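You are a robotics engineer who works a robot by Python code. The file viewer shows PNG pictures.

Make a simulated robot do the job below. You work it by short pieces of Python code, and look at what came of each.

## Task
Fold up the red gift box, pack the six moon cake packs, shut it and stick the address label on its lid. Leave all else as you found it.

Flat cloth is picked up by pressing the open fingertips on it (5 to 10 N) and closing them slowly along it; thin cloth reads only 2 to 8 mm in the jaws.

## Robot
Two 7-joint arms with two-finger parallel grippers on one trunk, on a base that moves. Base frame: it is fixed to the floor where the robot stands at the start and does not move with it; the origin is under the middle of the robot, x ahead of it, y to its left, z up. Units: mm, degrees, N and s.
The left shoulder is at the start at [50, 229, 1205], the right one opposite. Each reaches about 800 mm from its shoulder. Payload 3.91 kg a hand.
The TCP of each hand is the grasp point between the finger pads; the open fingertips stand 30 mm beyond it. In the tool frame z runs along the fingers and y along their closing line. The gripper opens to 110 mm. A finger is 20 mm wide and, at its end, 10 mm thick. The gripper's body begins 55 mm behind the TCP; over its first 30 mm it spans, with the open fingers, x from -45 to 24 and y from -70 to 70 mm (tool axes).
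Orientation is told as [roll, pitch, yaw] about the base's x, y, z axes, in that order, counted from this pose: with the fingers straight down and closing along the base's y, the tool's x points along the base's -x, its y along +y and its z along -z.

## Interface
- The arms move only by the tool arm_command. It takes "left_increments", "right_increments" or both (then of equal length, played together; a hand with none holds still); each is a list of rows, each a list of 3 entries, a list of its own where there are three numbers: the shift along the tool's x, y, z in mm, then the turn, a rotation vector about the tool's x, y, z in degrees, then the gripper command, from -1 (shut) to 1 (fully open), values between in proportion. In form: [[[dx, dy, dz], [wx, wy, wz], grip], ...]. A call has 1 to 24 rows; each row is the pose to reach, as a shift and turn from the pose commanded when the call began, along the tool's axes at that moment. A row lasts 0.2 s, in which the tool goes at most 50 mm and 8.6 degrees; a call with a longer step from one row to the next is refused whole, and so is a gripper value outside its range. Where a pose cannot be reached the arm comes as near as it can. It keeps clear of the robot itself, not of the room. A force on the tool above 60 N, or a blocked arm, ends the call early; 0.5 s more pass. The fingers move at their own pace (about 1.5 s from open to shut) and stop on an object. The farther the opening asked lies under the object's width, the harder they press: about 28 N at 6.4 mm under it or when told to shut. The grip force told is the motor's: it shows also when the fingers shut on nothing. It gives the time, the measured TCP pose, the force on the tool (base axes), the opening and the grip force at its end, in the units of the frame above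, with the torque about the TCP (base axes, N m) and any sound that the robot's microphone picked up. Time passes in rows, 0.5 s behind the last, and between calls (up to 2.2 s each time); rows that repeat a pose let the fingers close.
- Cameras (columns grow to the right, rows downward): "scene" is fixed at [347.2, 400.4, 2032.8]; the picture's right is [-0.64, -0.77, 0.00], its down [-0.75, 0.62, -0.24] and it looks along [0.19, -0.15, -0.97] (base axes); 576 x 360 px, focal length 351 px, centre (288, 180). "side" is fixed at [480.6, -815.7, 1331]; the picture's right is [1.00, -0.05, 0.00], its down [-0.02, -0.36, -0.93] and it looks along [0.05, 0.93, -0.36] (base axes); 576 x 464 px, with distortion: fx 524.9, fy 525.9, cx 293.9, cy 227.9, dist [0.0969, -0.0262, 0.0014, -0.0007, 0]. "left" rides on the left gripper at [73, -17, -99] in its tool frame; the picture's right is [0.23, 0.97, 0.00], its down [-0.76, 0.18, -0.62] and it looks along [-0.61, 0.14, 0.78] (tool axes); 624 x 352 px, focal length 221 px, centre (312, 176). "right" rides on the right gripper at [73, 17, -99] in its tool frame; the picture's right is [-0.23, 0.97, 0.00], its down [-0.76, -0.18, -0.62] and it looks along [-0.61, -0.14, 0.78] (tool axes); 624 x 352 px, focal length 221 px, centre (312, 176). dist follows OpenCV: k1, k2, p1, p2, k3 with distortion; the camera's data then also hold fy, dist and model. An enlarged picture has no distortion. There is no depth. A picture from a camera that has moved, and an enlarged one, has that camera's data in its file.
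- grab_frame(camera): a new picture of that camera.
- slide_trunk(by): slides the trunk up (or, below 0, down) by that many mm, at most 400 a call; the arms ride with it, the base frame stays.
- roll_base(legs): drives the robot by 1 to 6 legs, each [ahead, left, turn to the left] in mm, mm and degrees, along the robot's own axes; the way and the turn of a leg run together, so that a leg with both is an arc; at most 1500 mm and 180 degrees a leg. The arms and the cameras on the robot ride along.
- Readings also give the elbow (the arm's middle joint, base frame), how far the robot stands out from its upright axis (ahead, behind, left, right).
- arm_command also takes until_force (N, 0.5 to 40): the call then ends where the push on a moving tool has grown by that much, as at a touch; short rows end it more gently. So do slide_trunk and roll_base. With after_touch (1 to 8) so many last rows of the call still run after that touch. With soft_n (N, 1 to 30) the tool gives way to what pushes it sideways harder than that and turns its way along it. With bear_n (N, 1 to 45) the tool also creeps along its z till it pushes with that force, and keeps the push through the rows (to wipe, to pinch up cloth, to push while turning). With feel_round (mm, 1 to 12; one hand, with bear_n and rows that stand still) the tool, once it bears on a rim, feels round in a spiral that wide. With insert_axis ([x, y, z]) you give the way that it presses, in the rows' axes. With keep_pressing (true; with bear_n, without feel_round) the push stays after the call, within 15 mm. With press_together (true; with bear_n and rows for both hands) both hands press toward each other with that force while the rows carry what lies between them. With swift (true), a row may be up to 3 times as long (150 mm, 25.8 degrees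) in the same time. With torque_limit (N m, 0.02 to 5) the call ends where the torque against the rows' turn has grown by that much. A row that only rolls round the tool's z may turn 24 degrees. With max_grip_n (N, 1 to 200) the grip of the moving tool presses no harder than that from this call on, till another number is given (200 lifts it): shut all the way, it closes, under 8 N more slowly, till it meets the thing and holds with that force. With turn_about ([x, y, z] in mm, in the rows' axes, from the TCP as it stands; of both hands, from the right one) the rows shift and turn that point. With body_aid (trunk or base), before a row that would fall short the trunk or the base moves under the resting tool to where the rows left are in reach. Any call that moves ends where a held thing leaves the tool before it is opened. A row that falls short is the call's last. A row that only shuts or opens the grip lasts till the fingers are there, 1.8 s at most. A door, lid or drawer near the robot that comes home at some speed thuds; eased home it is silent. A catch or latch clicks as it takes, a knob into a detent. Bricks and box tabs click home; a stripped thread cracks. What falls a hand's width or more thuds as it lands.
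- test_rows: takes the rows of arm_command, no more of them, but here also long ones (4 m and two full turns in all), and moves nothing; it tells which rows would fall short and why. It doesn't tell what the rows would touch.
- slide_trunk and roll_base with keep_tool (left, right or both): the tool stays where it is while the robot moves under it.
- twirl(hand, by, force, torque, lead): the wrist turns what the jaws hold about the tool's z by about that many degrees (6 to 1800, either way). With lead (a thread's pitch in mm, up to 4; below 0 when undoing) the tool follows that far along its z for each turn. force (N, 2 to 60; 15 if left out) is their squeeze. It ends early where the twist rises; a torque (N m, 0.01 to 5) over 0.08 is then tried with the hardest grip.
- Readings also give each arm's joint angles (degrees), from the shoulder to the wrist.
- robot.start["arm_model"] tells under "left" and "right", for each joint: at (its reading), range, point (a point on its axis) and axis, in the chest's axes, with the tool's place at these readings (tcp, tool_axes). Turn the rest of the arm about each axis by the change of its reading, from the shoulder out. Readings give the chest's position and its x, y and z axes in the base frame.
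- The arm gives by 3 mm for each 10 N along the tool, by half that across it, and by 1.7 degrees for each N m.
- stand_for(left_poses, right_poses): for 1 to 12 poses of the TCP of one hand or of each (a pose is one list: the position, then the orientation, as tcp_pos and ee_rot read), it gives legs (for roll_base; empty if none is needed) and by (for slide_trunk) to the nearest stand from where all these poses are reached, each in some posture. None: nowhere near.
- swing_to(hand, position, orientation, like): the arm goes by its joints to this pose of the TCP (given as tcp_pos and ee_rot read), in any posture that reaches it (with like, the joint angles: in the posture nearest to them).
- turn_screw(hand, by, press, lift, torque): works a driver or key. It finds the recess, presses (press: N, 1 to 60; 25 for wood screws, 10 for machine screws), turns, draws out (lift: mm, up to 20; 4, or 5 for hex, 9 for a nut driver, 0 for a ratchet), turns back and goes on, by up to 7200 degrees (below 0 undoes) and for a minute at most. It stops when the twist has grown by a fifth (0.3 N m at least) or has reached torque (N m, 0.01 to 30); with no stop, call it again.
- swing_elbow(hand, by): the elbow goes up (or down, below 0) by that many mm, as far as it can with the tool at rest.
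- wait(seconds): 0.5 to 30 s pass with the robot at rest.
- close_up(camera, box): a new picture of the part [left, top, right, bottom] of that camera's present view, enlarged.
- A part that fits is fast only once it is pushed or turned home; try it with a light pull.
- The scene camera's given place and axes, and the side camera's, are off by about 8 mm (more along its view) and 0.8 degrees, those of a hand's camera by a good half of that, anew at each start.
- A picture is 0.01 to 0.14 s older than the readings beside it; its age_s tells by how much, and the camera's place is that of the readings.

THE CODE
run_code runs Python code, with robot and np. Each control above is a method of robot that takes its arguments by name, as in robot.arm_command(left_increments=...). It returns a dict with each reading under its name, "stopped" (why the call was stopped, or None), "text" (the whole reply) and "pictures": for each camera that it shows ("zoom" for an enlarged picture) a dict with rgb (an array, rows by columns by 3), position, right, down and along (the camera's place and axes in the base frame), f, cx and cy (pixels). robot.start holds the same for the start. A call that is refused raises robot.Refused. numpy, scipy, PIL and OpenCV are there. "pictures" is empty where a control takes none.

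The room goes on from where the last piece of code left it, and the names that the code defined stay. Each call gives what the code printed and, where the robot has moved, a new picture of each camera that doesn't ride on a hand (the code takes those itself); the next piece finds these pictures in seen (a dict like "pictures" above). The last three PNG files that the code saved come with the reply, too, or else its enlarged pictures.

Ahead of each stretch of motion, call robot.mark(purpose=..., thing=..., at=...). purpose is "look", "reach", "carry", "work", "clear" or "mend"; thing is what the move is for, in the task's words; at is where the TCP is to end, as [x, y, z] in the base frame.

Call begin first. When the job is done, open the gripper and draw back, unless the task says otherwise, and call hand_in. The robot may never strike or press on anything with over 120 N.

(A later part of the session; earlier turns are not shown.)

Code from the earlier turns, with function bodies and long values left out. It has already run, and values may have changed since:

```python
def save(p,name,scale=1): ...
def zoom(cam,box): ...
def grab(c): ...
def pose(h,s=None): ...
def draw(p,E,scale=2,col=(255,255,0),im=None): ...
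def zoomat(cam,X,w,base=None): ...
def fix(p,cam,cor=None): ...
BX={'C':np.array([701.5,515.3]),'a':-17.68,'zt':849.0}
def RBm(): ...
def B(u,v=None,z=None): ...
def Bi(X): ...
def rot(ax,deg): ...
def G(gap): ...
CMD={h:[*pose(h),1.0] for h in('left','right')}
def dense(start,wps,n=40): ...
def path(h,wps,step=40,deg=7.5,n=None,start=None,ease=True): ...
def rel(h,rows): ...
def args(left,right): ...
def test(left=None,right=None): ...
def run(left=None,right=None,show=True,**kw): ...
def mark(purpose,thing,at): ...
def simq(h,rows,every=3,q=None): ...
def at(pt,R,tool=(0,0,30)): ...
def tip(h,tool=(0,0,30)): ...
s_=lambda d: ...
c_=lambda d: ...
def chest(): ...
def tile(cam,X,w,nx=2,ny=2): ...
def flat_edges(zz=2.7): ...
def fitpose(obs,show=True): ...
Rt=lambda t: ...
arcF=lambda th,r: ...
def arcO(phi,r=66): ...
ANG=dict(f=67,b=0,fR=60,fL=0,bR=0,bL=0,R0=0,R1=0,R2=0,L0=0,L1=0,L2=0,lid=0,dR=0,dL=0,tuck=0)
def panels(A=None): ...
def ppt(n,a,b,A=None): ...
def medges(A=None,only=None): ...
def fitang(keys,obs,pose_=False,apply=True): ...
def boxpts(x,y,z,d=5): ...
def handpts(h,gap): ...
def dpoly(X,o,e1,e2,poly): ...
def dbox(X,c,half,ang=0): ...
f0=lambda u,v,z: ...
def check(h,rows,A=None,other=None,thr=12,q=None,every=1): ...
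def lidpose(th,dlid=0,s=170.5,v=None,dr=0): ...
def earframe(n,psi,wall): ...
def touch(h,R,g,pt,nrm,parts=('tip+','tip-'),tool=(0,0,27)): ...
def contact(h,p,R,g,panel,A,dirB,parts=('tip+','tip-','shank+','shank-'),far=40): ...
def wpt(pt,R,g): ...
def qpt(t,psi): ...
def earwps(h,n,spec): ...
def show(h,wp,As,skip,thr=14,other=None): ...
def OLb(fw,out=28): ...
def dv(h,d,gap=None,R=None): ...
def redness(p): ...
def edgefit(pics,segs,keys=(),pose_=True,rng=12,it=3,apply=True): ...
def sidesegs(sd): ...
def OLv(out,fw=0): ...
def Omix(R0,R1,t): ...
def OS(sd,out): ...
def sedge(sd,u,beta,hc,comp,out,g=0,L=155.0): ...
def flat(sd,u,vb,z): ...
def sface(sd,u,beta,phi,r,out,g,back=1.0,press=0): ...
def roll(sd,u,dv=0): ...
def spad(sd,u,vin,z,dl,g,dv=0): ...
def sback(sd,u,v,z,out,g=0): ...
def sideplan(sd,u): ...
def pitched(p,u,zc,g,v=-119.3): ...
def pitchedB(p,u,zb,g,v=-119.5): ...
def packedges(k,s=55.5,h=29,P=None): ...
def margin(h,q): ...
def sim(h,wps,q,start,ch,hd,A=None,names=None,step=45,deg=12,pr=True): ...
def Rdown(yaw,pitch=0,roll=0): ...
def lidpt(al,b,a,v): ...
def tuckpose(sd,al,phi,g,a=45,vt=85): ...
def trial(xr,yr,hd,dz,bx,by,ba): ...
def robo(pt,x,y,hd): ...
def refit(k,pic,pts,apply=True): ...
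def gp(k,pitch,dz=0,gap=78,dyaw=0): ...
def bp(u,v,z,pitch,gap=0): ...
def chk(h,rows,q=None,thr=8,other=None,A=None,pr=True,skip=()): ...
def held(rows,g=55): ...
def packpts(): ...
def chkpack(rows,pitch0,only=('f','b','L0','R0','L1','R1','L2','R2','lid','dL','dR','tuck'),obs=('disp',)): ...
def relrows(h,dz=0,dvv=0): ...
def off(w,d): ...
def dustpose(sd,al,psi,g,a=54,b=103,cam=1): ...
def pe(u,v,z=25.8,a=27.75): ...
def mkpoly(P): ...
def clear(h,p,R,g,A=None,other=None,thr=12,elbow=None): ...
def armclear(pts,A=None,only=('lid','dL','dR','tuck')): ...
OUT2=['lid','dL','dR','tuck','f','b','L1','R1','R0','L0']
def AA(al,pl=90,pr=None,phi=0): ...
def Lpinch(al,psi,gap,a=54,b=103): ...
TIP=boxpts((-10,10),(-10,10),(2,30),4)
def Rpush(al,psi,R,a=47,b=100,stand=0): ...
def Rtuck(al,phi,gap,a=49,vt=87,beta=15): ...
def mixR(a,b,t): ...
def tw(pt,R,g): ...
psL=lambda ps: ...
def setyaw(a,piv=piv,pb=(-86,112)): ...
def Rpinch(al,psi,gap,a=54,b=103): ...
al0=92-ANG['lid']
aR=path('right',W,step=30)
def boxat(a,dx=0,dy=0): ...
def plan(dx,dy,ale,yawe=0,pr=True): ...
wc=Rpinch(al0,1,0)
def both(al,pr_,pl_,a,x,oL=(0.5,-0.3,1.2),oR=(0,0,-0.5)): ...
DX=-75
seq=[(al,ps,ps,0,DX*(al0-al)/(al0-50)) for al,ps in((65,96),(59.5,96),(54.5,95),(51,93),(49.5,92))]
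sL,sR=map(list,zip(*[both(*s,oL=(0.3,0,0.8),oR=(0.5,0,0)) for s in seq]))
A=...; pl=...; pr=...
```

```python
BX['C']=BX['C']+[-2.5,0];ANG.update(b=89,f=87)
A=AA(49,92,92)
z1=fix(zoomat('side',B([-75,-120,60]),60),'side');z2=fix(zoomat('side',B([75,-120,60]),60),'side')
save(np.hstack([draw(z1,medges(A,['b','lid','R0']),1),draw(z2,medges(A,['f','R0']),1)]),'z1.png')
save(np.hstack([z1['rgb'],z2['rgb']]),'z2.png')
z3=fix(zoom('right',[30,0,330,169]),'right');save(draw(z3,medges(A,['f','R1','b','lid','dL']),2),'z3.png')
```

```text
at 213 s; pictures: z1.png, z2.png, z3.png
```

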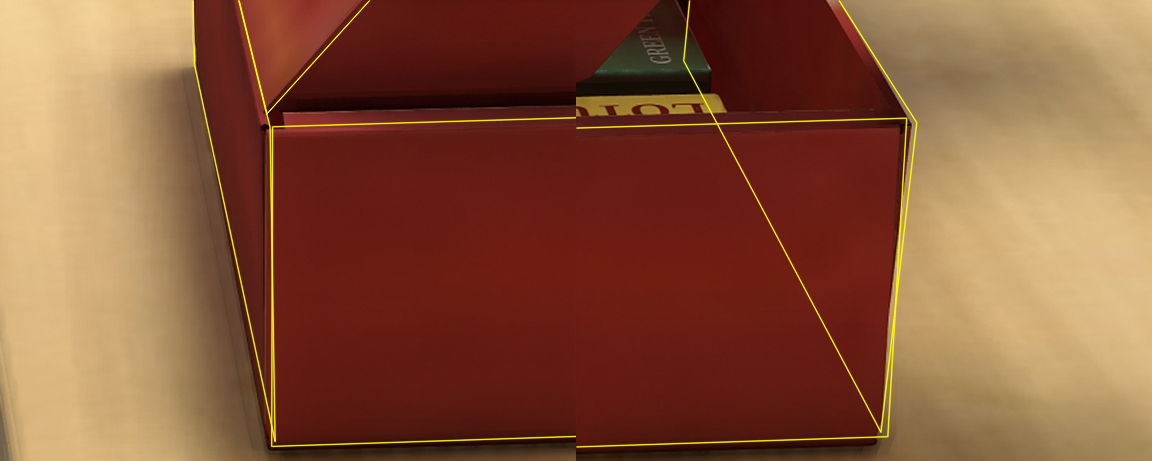

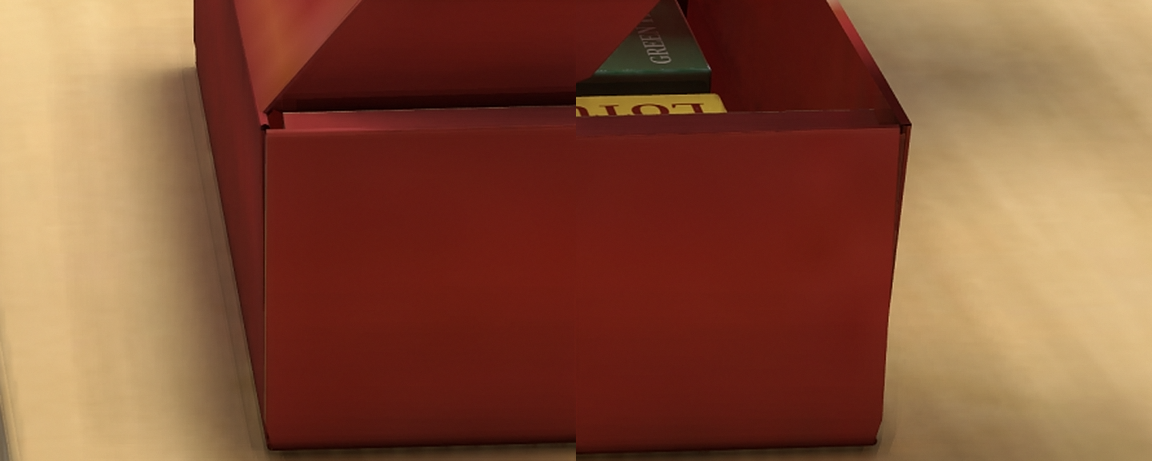

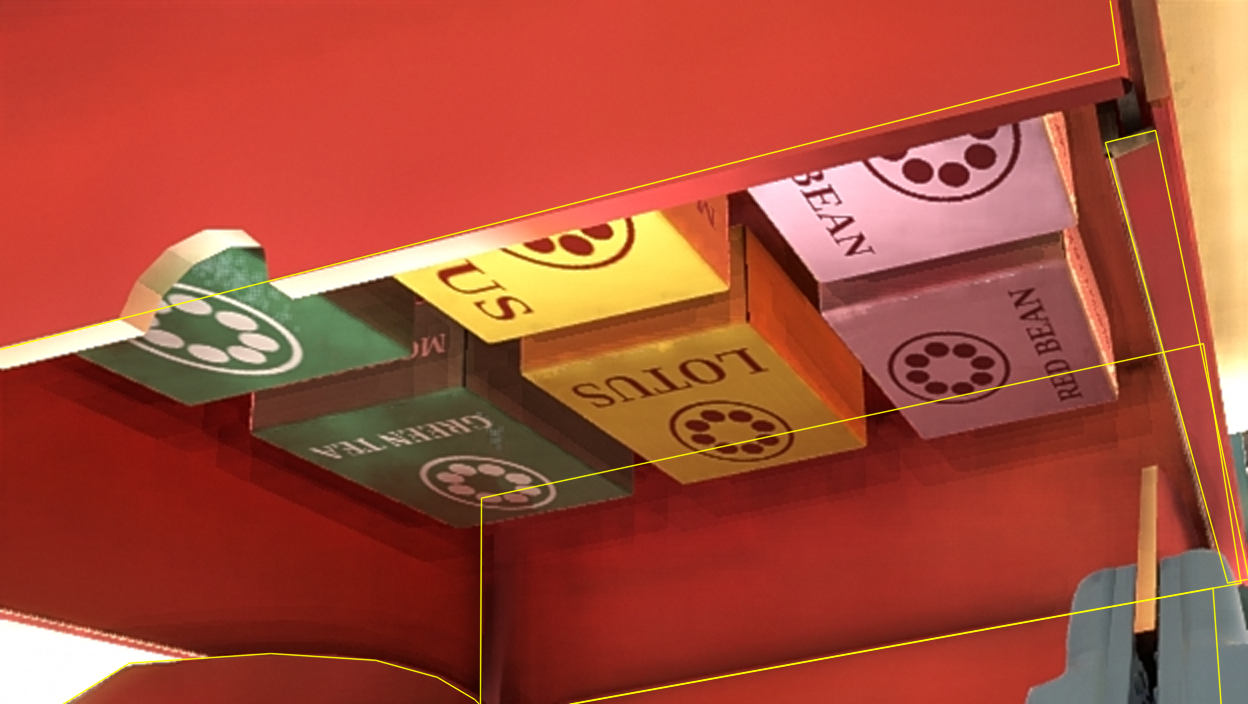

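```python
BX['C']=BX['C']+[-1.3,0];ANG.update(b=89.3,f=87.8)
for h,n in(('left','dL'),('right','dR')):
    P_,R_=pose(h);print(h,'alpha from hand',np.degrees(np.arctan2(*(-(R_[:,2])[[2,0]]))))
z1=fix(zoomat('side',B([30,-108,200]),110),'side');save(draw(z1,medges(AA(49,92),['lid','tuck','dR']),2),'z1.png')
z4=fix(zoom('left',[400,170,624,296.4]),'left');save(draw(z4,medges(AA(49,92),['lid','tuck','dR']),2),'z4.png')
ALC=49
Rc=CMD['right'][1];e_=RBm()@np.array([c_(ALC),0,s_(ALC)])
w0=[CMD['right'][0]+[0,-1.5,0],Rc,G(12)]
Wt=Rtuck(ALC,0,18,a=51,vt=91)
def lp(b,n,v,al=ALC):
    o,V_,e,_=panels(AA(al))['lid'];return o+b*e+n*np.array([s_(al),0,-c_(al)])+v*V_
W=[off(w0,22*e_),tw(lp(143,54,-117),mixR(Rc,Wt[1],.03),16),tw(lp(168,42,-140),mixR(Rc,Wt[1],.4),22),tw(lp(192,16,-142),mixR(Rc,Wt[1],.8),28),Rtuck(ALC,0,28,a=44,vt=122),Wt]
aR=[w0]+path('right',W,step=30,start=w0)
A0=AA(ALC,92,89)
q=chk('right',aR,other=CMD['left'],A=A0,thr=15);test(right=aR)
for r_ in aR: print(np.round(Bi(r_[0]+r_[1]@[0,0,30])),np.round(r_[1][:,2],2),round(r_[2],2),clear('right',*r_,A0,None,20)[:2])
tk=[(49,0),(48,20),(46,40),(42,60),(38,80),(34,95),(30,102),(26,102),(23.5,102)]
show('right',[Rtuck(al,ph,3,a=51,vt=91) for al,ph in tk],[AA(al,89,None,ph) for al,ph in tk],('tuck',),thr=35)
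```

```text
left alpha from hand 49.88532212749797
right alpha from hand 49.876711999771565
r 21 rows e0 arm (37, 'fore', 'stand', 1) lim (10, 6, 1) q [19, 64, -47, 128, -4, 30, -77] elb [-172, -535, 221] [((2.7, 0), ('tip+', 'dR')), ((3.8, 0), ('shank+', 'dR')), ((5.4, 0), ('shank-', 'dR')), ((5.4, 0), ('tip-', 'dR')), ((6.5, 1), ('body', 'tuck')), ((7.6, 20), ('tip+', 'tuck'))]
test(21): every row is in reach
[  30. -113.  120.] [-0.7  0.  -0.8] -0.78 [(2.7, 'tip+', 'dR'), (3.8, 'shank+', 'dR')]
[  49. -113.  142.] [-0.6  0.  -0.8] -0.75 [(5.5, 'tip+', 'dR'), (5.6, 'tip-', 'dR')]
[  55. -118.  151.] [-0.6  0.1 -0.8] -0.7 [(10.2, 'tip-', 'dR'), (15.0, 'body', 'tuck')]
[  57. -120.  155.] [-0.5  0.2 -0.8] -0.68 [(11.0, 'body', 'tuck'), (12.3, 'tip-', 'dR')]
[  58. -125.  158.] [-0.4  0.3 -0.8] -0.66 [(15.4, 'tip-', 'dR'), (16.8, 'body', 'tuck')]
[  59. -130.  163.] [-0.4  0.4 -0.8] -0.65 [(18.9, 'tip-', 'dR')]
[  60. -135.  167.] [-0.3  0.5 -0.8] -0.63 []
[  61. -138.  172.] [-0.2  0.5 -0.8] -0.61 []
[  62. -140.  177.] [-0.2  0.6 -0.8] -0.6 []
[  62. -140.  181.] [-0.1  0.7 -0.7] -0.58 []
[  62. -141.  186.] [-0.1  0.8 -0.7] -0.57 []
[  61. -142.  192.] [ 0.   0.8 -0.6] -0.55 []
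[  61. -142.  197.] [ 0.1  0.9 -0.5] -0.54 []
[  60. -142.  202.] [ 0.1  0.9 -0.4] -0.52 []
[  58. -142.  207.] [ 0.1  0.9 -0.3] -0.5 []
[  57. -142.  212.] [ 0.1  1.  -0.2] -0.49 []
[  55. -138.  217.] [ 0.2  1.  -0.1] -0.49 []
[  52. -132.  221.] [0.2 1.  0. ] -0.49 []
[  50. -124.  225.] [0.2 1.  0.2] -0.49 [(17.5, 'tip-', 'tuck'), (19.4, 'tip+', 'tuck')]
[  52. -104.  230.] [0.2 1.  0.2] -0.61 [(8.5, 'tip+', 'tuck'), (10.3, 'tip-', 'tuck')]
[ 55. -91. 232.] [0.2 1.  0.2] -0.67 [(7.6, 'tip+', 'tuck'), (7.6, 'tip-', 'tuck')]
{'lid': 41.7, 'dL': 89, 'dR': 89, 'tuck': 0} [ 55. -91. 232.] q [6, 56, -30, 128, -26, 33, -57]  [(31.2, 'shank+', 'lid'), (31.2, 'shank-', 'lid'), (32.8, 'tip+', 'lid'), (32.8, 'tip-', 'lid')]
{'lid': 42.7, 'dL': 89, 'dR': 89, 'tuck': 20} [ 68. -91. 216.] q [12, 61, -38, 128, -22, 27, -40]  [(31.2, 'shank+', 'lid'), (31.2, 'shank-', 'lid'), (32.8, 'tip+', 'lid'), (32.8, 'tip-', 'lid')]
{'lid': 44.7, 'dL': 89, 'dR': 89, 'tuck': 40} [ 78. -91. 194.] q [21, 64, -49, 127, -19, 22, -21]  [(29.5, 'shank+', 'dR'), (31.2, 'shank+', 'lid'), (31.2, 'shank-', 'lid'), (32.8, 'tip+', 'lid')]
{'lid': 48.7, 'dL': 89, 'dR': 89, 'tuck': 60} [ 83. -91. 165.] q [34, 66, -64, 125, -19, 20, 2]  [(18.8, 'shank+', 'dR'), (23.6, 'tip+', 'dR'), (31.0, 'shank-', 'dR'), (31.2, 'shank+', 'lid')]
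{'lid': 52.7, 'dL': 89, 'dR': 89, 'tuck': 80} [ 80. -91. 138.] q [47, 67, -79, 123, -19, 20, 26]  [(6.3, 'shank+', 'dR'), (12.0, 'tip+', 'dR'), (22.8, 'shank-', 'dR'), (23.2, 'tip-', 'dR')]
{'lid': 56.7, 'dL': 89, 'dR': 89, 'tuck': 95} [ 73. -91. 119.] q [55, 66, -89, 120, -19, 23, 44]  [(0.2, 'shank+', 'dR'), (2.8, 'tip+', 'dR'), (14.9, 'shank-', 'dR'), (15.2, 'tip-', 'dR')]
{'lid': 60.7, 'dL': 89, 'dR': 89, 'tuck': 102} [ 70. -91. 106.] q [59, 65, -93, 118, -18, 26, 53]  [(-1.1, 'tip+', 'dR'), (0.3, 'shank+', 'dR'), (11.0, 'shank-', 'dR'), (11.1, 'tip-', 'dR')]
{'lid': 64.7, 'dL': 89, 'dR': 89, 'tuck': 102} [ 71. -91.  95.] q [59, 63, -94, 116, -17, 27, 55]  [(-1.1, 'tip+', 'dR'), (0.3, 'shank+', 'dR'), (8.5, 'shank+', 'R1'), (8.9, 'shank+', 'R0')]
{'lid': 67.2, 'dL': 89, 'dR': 89, 'tuck': 102} [ 72. -91.  89.] q [59, 62, -95, 114, -16, 28, 57]  [(-1.1, 'tip+', 'dR'), (0.3, 'shank+', 'dR'), (2.6, 'shank+', 'R1'), (3.4, 'shank+', 'R0')]
at 213 s; pictures: scene, side, z1.png, z4.png
```

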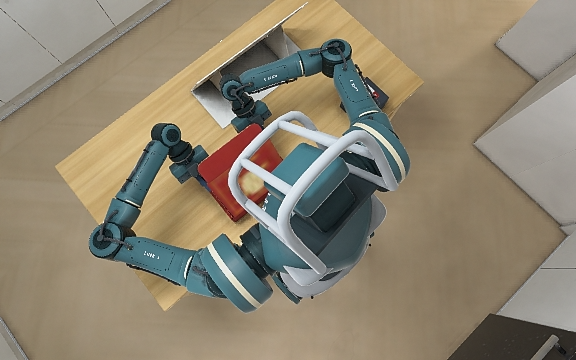

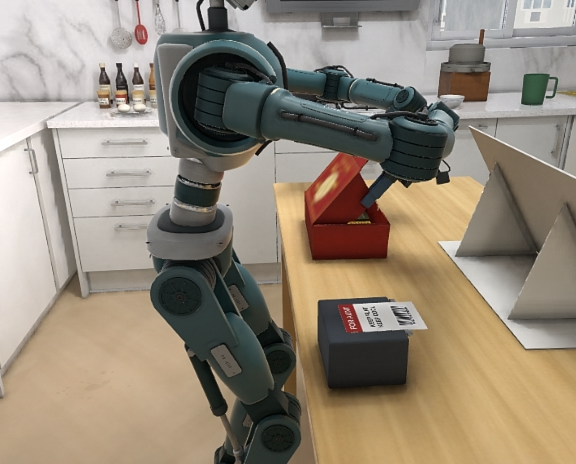

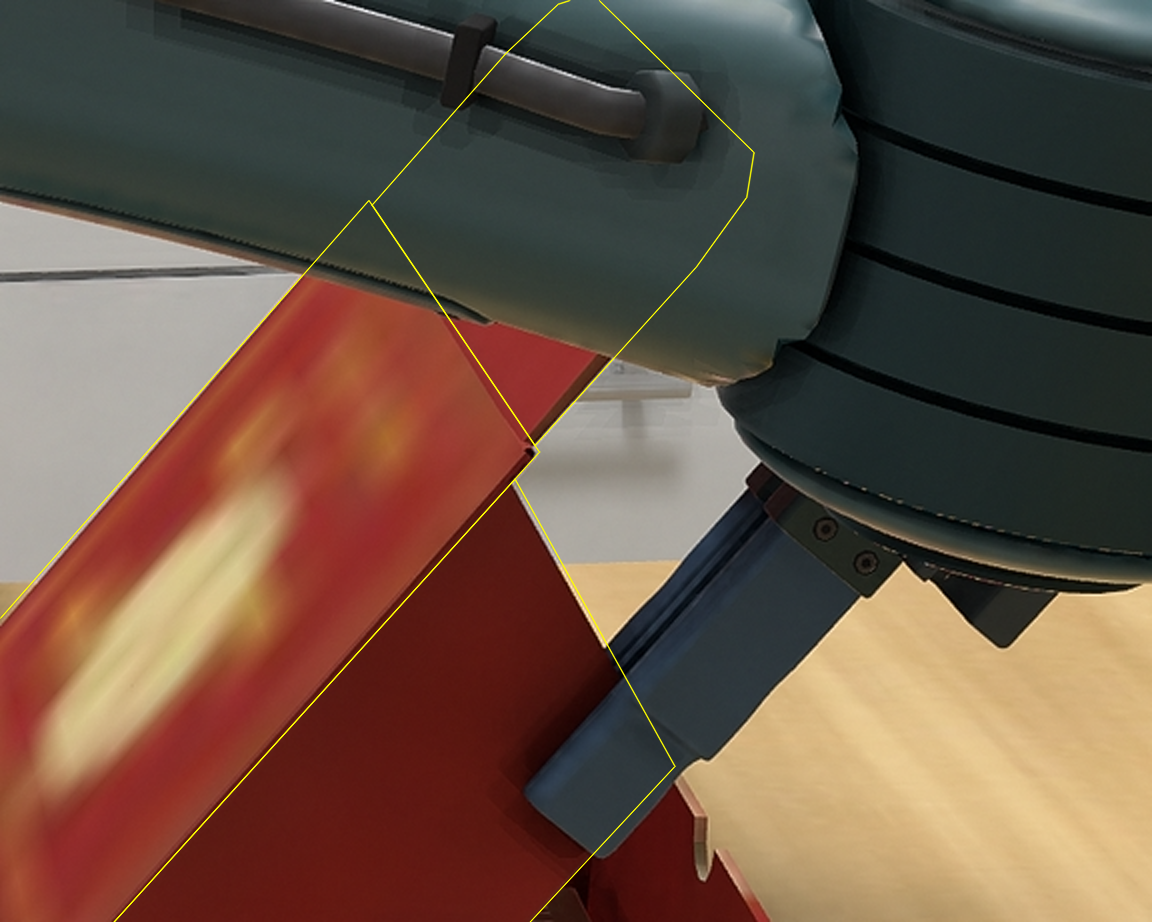

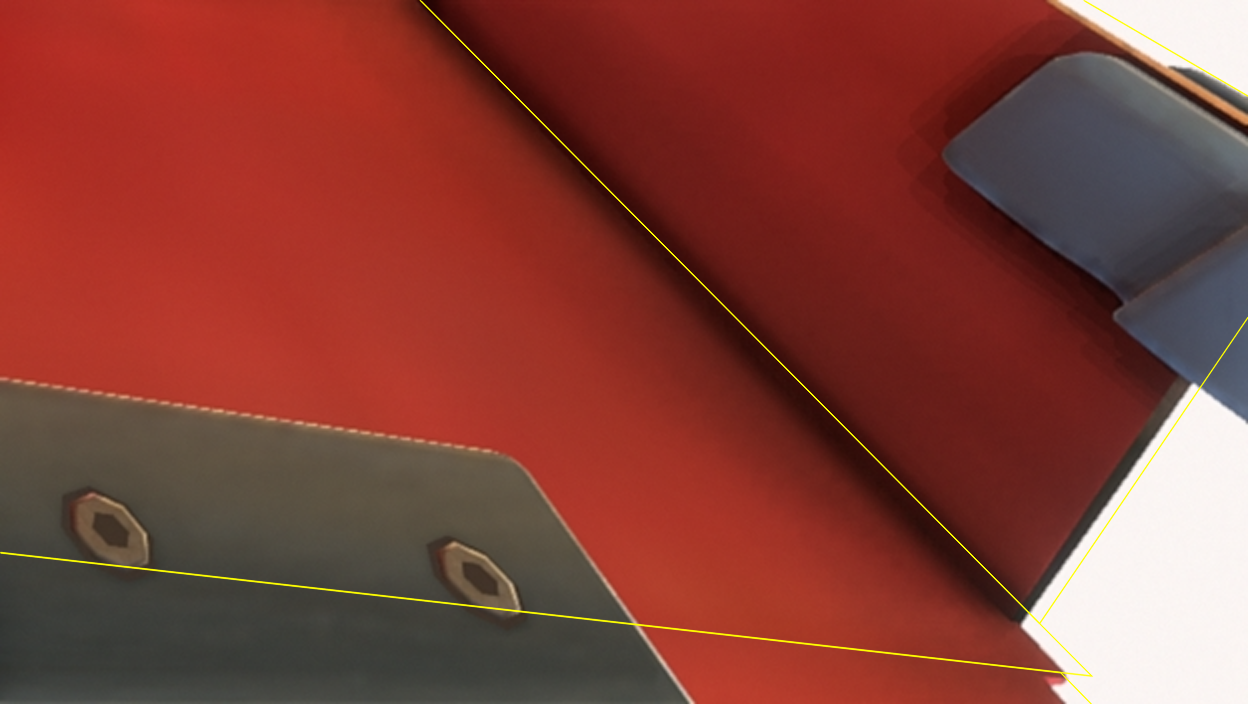

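```python
mark('reach','tuck flap of the gift box',Wt[0])
r=run(right=aR)
A=AA(49.4,92,89)
pr=fix(grab('right'),'right');pl=fix(grab('left'),'left')
save(draw(pr,medges(A,['lid','dL','dR','tuck','b','R0','R1','L1','f']),2),'r.png');save(draw(pl,medges(A,['lid','dL','dR','b','L0','L1','R1','f']),2),'l.png')
zr=fix(zoom('right',[230,80,410,181.5]),'right');save(draw(zr,medges(A,['lid','dR','tuck']),2),'zr.png')
```

```text
t 217.9 stopped: None
  left tcpB [ 49.1 110.5 144. ] err [ 1.6 -0.7  0. ] dR0.5 F_B [ 0.4 -0.9  1.1] T [0.17, -0.08, 0.02] gap 2.2 27.9 q [79, 37, -87, 100, 117, -105, -115]
  right tcpB [  47.9 -119.   225.1] err [-1.7  1.  -1.4] dR0.3 F_B [ 0.  -1.   0.4] T [0.02, -0.01, -0.02] gap 17.9 0.1 q [21, 65, -50, 128, -1, 30, -80]
  > right joints allow a turn about the tool's z of: [300.0, -150.0]
at 218 s; pictures: scene, side, r.png, l.png, zr.png
```

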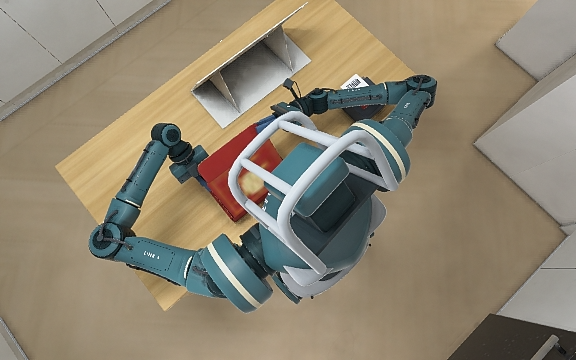

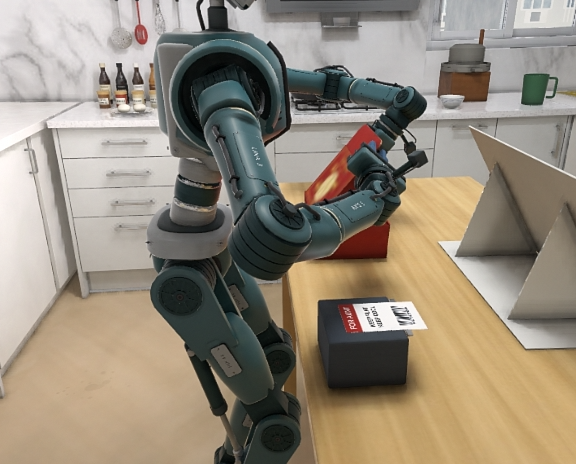

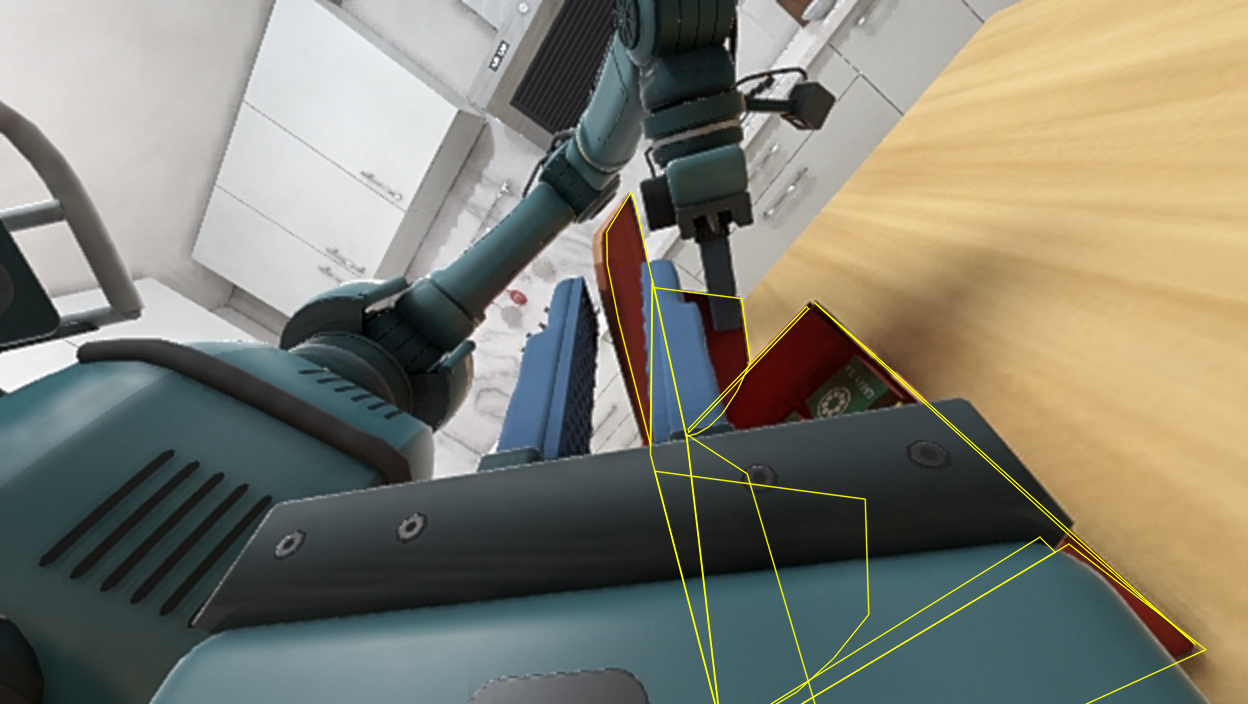

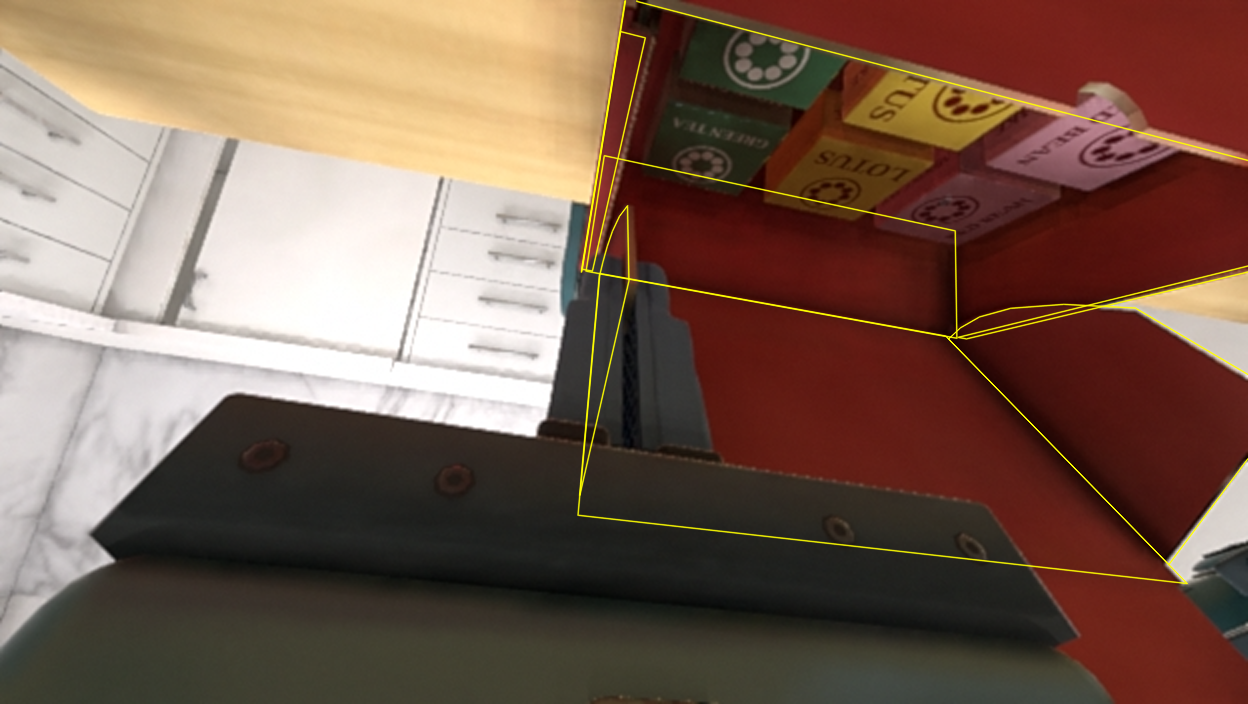

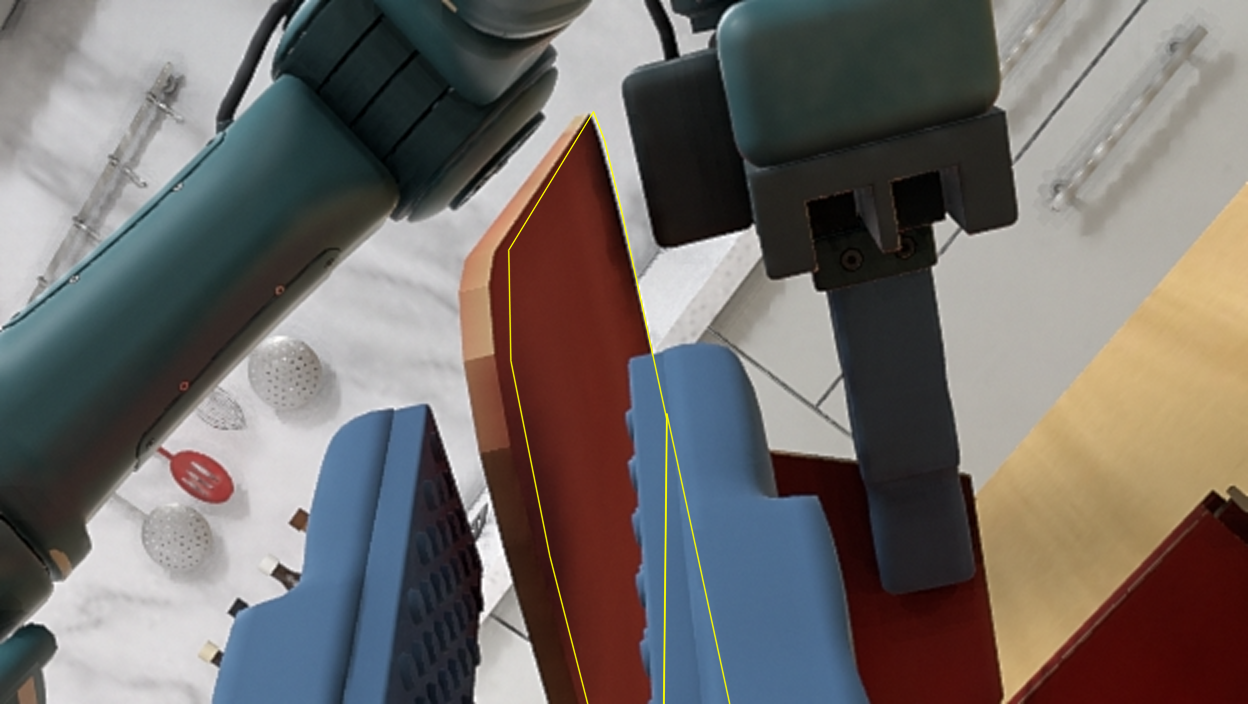

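```python
n_=RBm()@np.array([s_(ALC),0,-c_(ALC)])
p1=CMD['right'][0]-3.2*n_+1.2*e_+[0,-1.5,0]
R1=Rtuck(49.6,0,0)[1]
r=run(right=[[p1,R1,G(10)],[p1,R1,-1.0]])
ANG.update(AA(49.8,92,89))
P_,R_=pose('right');tl=Bi(P_+R_@[0,0,30]);o,V_,d,_=panels(None)['tuck'];print('grip a,v,off',(tl-o)@d,tl[1],(tl-o)@np.cross(V_,d))
zr=fix(zoom('right',[230,80,410,181.5]),'right');save(draw(zr,medges(None,['lid','dR','tuck']),2),'zr.png')
```

```text
t 219.1 stopped: None
  left tcpB [ 48.9 110.8 144.3] err [ 1.4 -0.4  0.3] dR0.6 F_B [-0.8 -0.5  1.5] T [0.15, -0.17, 0.02] gap 2.2 27.7 q [79, 37, -87, 101, 117, -105, -115]
  right tcpB [  45.9 -121.7  229.3] err [-2.1 -0.2 -0.2] dR0.4 F_B [-0.2  0.6 -0.4] T [-0.06, -0.11, -0.04] gap 2.0 28.6 q [21, 66, -50, 129, -1, 30, -81]
  > right joints allow a turn about the tool's z of: [300.0, -150.0]
grip a,v,off 50.698942834944326 -92.71874976486677 -1.749548366707546
at 219 s; pictures: scene, side, zr.png
```

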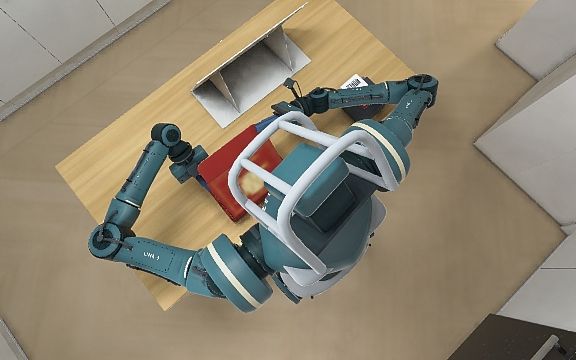

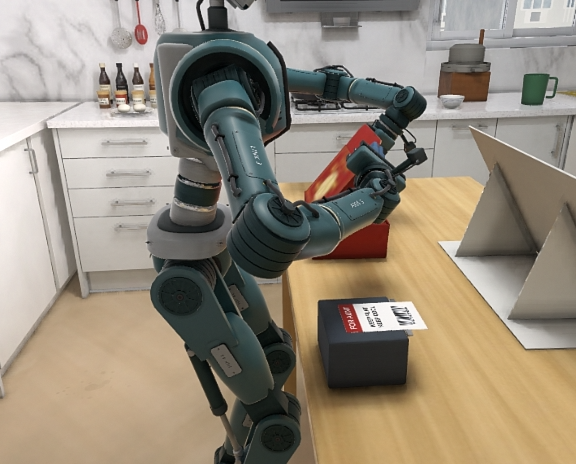

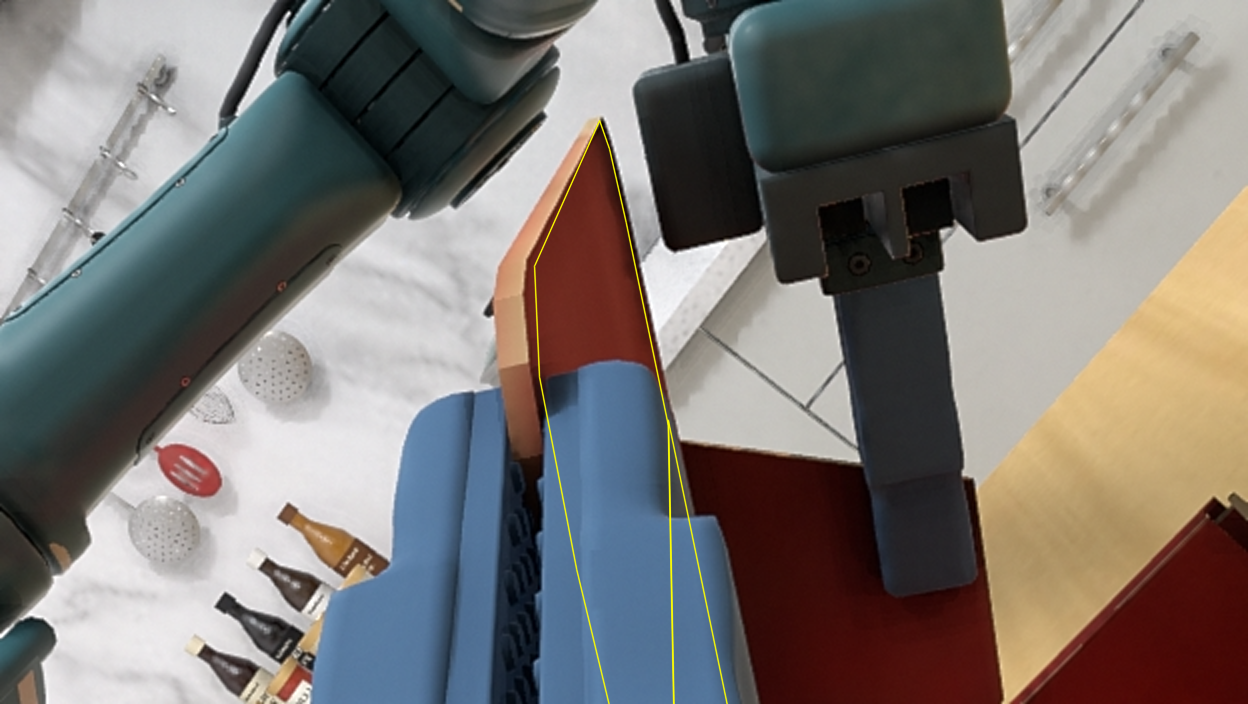

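```python
def RT(al,ph,lag=0,gap=0,o=(2,0.2,0.5)):
    w=Rtuck(al,ph,gap,a=50.7,vt=92.7);t=w[0]+w[1]@[0,0,24];R=rot(RBm()[:,1],lag)@w[1]
    return [t-R@[0,0,24]+np.array(o),R,w[2]]
print('start diff',CMD['right'][0]-RT(50.3,0)[0])
phs=np.r_[np.linspace(0,96,19)[1:],100,102]
als=np.interp(phs,[0,30,60,85,96,102],[50.3,48,42,34.5,31,28.3])
fR=[RT(al,ph,3*min(ph/25,1)) for al,ph in zip(als,phs)]
AsR=[AA(al,89,89,ph) for al,ph in zip(als,phs)]
NW=4
tR=[CMD['right']]*NW+fR;At=[AA(50,89,89,0)]*NW+AsR
Rl=CMD['left'][1];Rv=Rdown(0,4)
def Lpress(al,stand,b=132,v=45,R=None,gap=0):
    R=Rv if R is None else R;o,V_,e,_=panels(AA(al))['lid'];m=np.array([-s_(al),0,c_(al)]);Q=(TIP-[0,0,30])@(RBm().T@R).T
    return [at(o+b*e+v*V_+m*(1.4-(Q@m).min()+stand),R),R,G(gap)]
l0=[CMD['left'][0]+[0,1.5,0],Rl,G(12)]
W=[off(l0,18*n_+10*e_),tw(lp(126,88,128,50),Rl,12),tw(lp(140,92,178,50),mixR(Rl,Rv,.2),6),tw([95,182,165],mixR(Rl,Rv,.55),0),tw([66,140,200],mixR(Rl,Rv,.85),0),tw([40,70,192],Rv,0),Lpress(28.3,9)]
pl_=path('left',W,step=24,start=l0)
# quick at first, slower later so that it arrives with the right hand
pl_=path('left',W[:3],step=30,start=l0,ease=False);pl_+=path('left',W[3:],start=pl_[-1],n=len(tR)-1-len(pl_))
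tL=[l0]+pl_
chk('left',tL,other=tR,A=At,thr=14);chk('right',held(tR,3),other=tL,A=At,thr=14,skip=('tuck',));test(left=tL,right=tR)
for r_,A_ in zip(tL,At): print(np.round(Bi(r_[0]+r_[1]@[0,0,30])),round(90.7-A_['lid']),round(A_['tuck']),clear('left',*r_,A_,None,25)[:2])
```

```text
start diff [-0.   0.  -0.2]
l 24 rows e0 arm (67, 'fore', 'tuck', 0) lim (6, 6, 2) q [89, 32, -86, 125, 96, -94, -88] elb [35, 345, 353] [((2.8, 0), ('tip-', 'dL')), ((3.7, 0), ('shank-', 'dL')), ((4.9, 1), ('tip+', 'dL')), ((5.3, 0), ('shank+', 'dL')), ((8.5, 0), ('body', 'tuck')), ((9.0, 23), ('tip+', 'lid'))]
r 24 rows e0 arm (88, 'fore', 'disp', 0) lim (16, 4, 0) q [77, 61, -115, 116, 4, 26, 39] elb [-75, -526, 311] [((0.9, 23), ('tip+', 'dR')), ((1.8, 21), ('shank+', 'dR')), ((13.9, 23), ('tip-', 'dR'))]
test(24): every row is in reach
[ 28. 113. 121.] 50 0 [(2.8, 'tip-', 'dL'), (3.7, 'shank-', 'dL')]
[ 52. 113. 117.] 50 0 [(4.2, 'tip-', 'dL'), (4.9, 'tip+', 'dL')]
[ 69. 131. 117.] 50 0 [(11.4, 'tip+', 'dL'), (24.9, 'tip-', 'dL')]
[ 77. 154. 120.] 50 0 []
[ 80. 178. 125.] 50 5 []
[ 86. 180. 134.] 49 11 []
[ 90. 181. 143.] 49 16 []
[ 92. 182. 152.] 49 21 []
[ 94. 182. 159.] 48 27 []
[ 95. 182. 168.] 48 32 []
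[ 91. 176. 178.] 47 37 []
[ 85. 168. 187.] 45 43 []
[ 78. 159. 194.] 44 48 []
[ 71. 148. 199.] 43 53 []
[ 64. 136. 200.] 42 59 []
[ 58. 123. 199.] 41 64 [(24.0, 'tip+', 'lid'), (24.4, 'tip+', 'tuck')]
[ 54. 110. 198.] 39 69 [(23.6, 'tip+', 'lid'), (23.6, 'tip+', 'tuck')]
[ 49.  97. 197.] 38 75 [(24.6, 'tip+', 'lid'), (24.6, 'tip+', 'tuck')]
[ 45.  83. 195.] 36 80 []
[ 40.  70. 192.] 34 85 []
[ 35.  59. 184.] 33 91 [(22.0, 'tip+', 'lid'), (22.0, 'tip+', 'tuck')]
[ 32.  52. 173.] 31 96 [(17.1, 'tip+', 'lid'), (17.1, 'tip-', 'lid')]
[ 29.  47. 160.] 29 100 [(11.7, 'tip+', 'lid'), (11.7, 'tip-', 'lid')]
[ 28.  45. 153.] 28 102 [(9.0, 'tip+', 'lid'), (9.0, 'tip-', 'lid')]
at 219 s; pictures: scene, side
```

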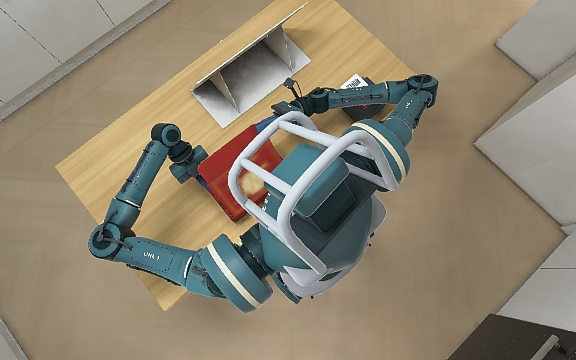

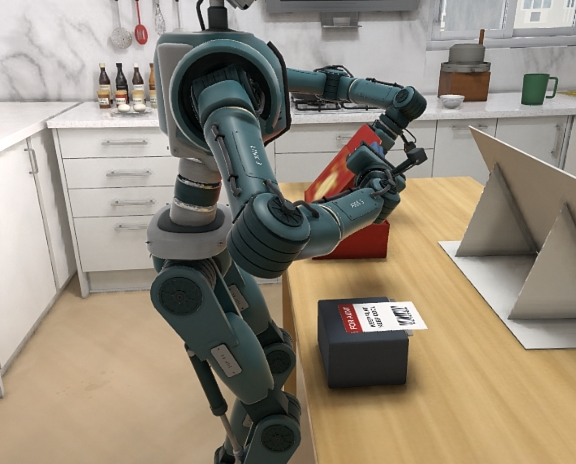

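```python
l0=[CMD['left'][0],Rl,G(12)]
pl_=[l0,off(l0,16*n_+10*e_+[0,1.5,0]),tw(lp(126,88,120,50),Rl,12),tw(lp(134,91,148,50),mixR(Rl,Rv,.08),9),tw(lp(140,92,176,50),mixR(Rl,Rv,.2),6)]
tL=pl_+path('left',W[3:],start=pl_[-1],n=len(tR)-len(pl_))
chk('left',tL,other=tR,A=At,thr=14)
if test(left=tL,right=tR):
    mark('work','tuck flap of the gift box',tR[-1][0])
    r=run(left=tL,right=tR)
    A=AA(28.3,89,89,102)
    pr=fix(grab('right'),'right');pl=fix(grab('left'),'left')
    save(draw(pr,medges(A,['lid','dR','tuck','R0','f']),2),'r.png');save(draw(pl,medges(A,['lid','tuck','L1','R1','f']),2),'l.png')
    zs=tile('side',B([0,-100,110]),150,2,2);save(draw(zs,medges(A,OUT2),1),'zs.png')
```

```text
l 24 rows e0 arm (67, 'fore', 'tuck', 0) lim (6, 6, 2) q [89, 32, -86, 125, 96, -94, -88] elb [35, 345, 353] [((1.3, 0), ('tip-', 'dL')), ((2.2, 0), ('shank-', 'dL')), ((5.6, 1), ('tip+', 'dL')), ((6.8, 0), ('shank+', 'dL')), ((8.5, 0), ('body', 'tuck')), ((9.0, 23), ('tip+', 'lid'))]
test(24): every row is in reach
t 224.6 stopped: None
  left tcpB [ 30.   45.  182.9] err [-0.4 -0.  -0.4] dR0.3 F_B [ 0.3  1.  -0.6] T [-0.04, -0.02, 0.03] gap 1.0 0.0 q [94, 32, -91, 125, 97, -89, -88]
  right tcpB [  68.6 -121.3  109.4] err [-1.8  0.2 -0.4] dR0.7 F_B [ 0.4 -1.2 -0.4] T [0.1, -0.38, -0.13] gap 1.8 27.3 q [76, 62, -115, 116, 4, 26, 38]
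  > left joints allow a turn about the tool's z of: [80.0, -260.0]
  > right joints allow a turn about the tool's z of: [160.0, -270.0]
at 225 s; pictures: scene, side, r.png, l.png, zs.png
```

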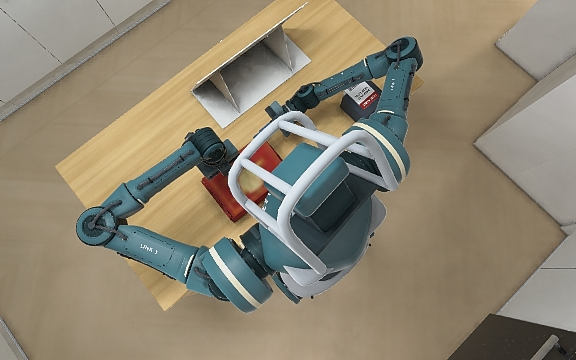

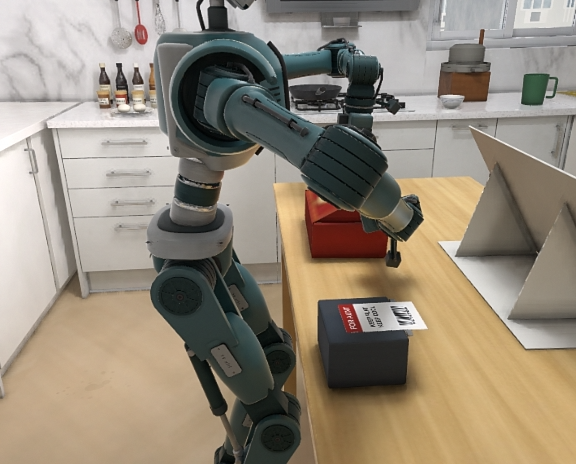

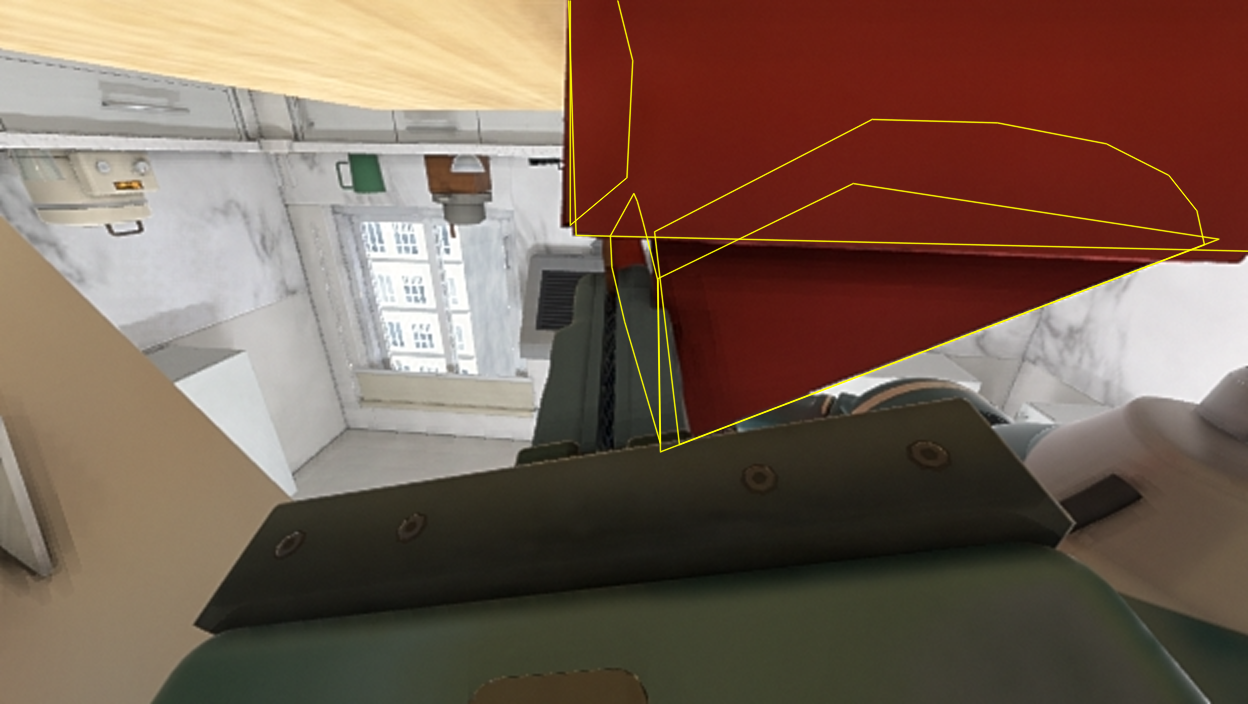

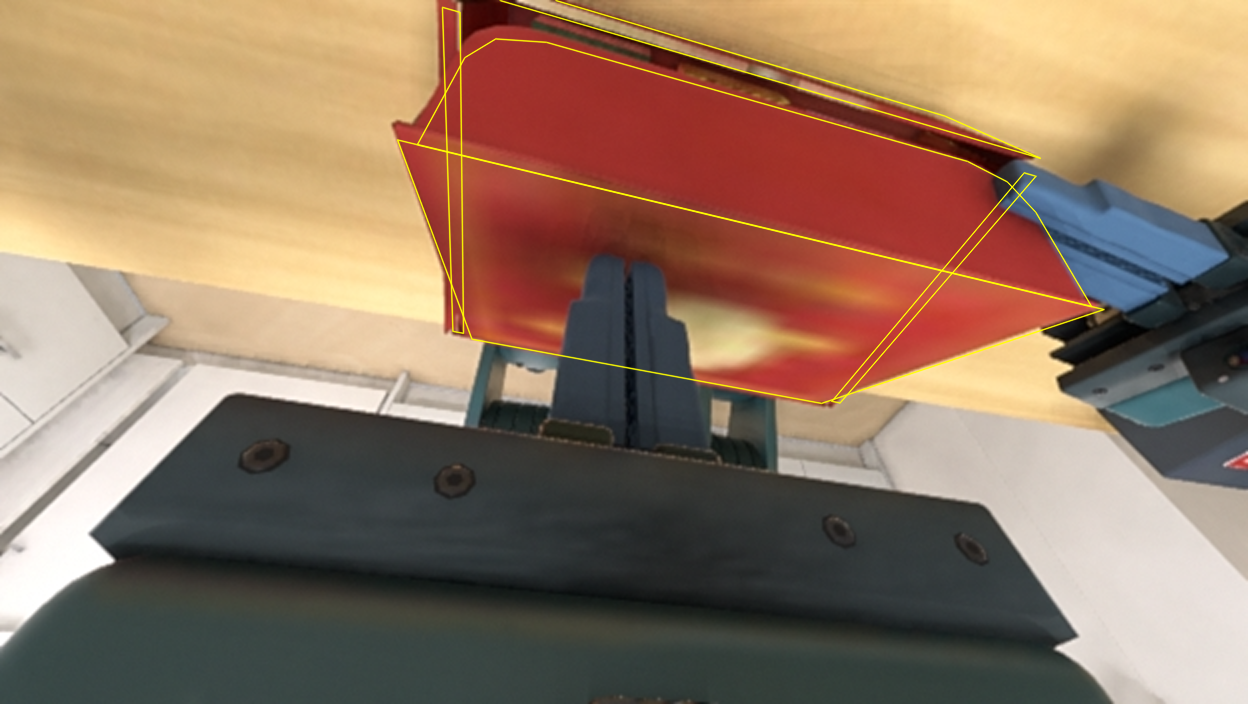

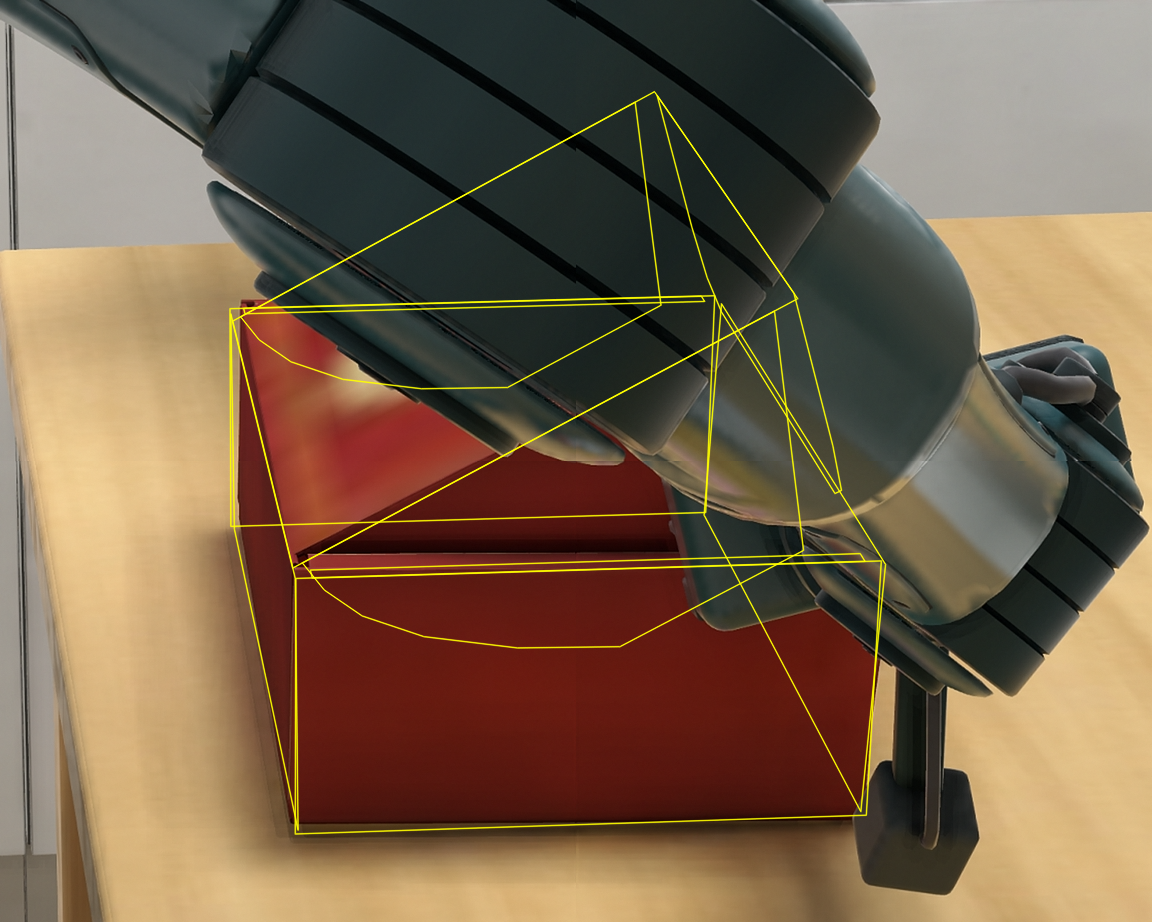

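```python
za=fix(zoom('left',[185,0,365,101.5]),'left');zb=fix(zoom('left',[400,30,580,131.5]),'left')
save(draw(za,medges(A,['lid','tuck','f']),2),'za.png');save(draw(zb,medges(A,['lid','tuck','f']),2),'zb.png')
zr=fix(zoom('right',[250,70,390,149]),'right');save(draw(zr,medges(A,['dR','tuck','f','R0']),2),'zr.png')
print(Bi(za['position']),Bi(zr['position']))
```

```text
[106.5  61.5 272.4] [  61.4 -235.5   59. ]
at 225 s; pictures: za.png, zb.png, zr.png
```

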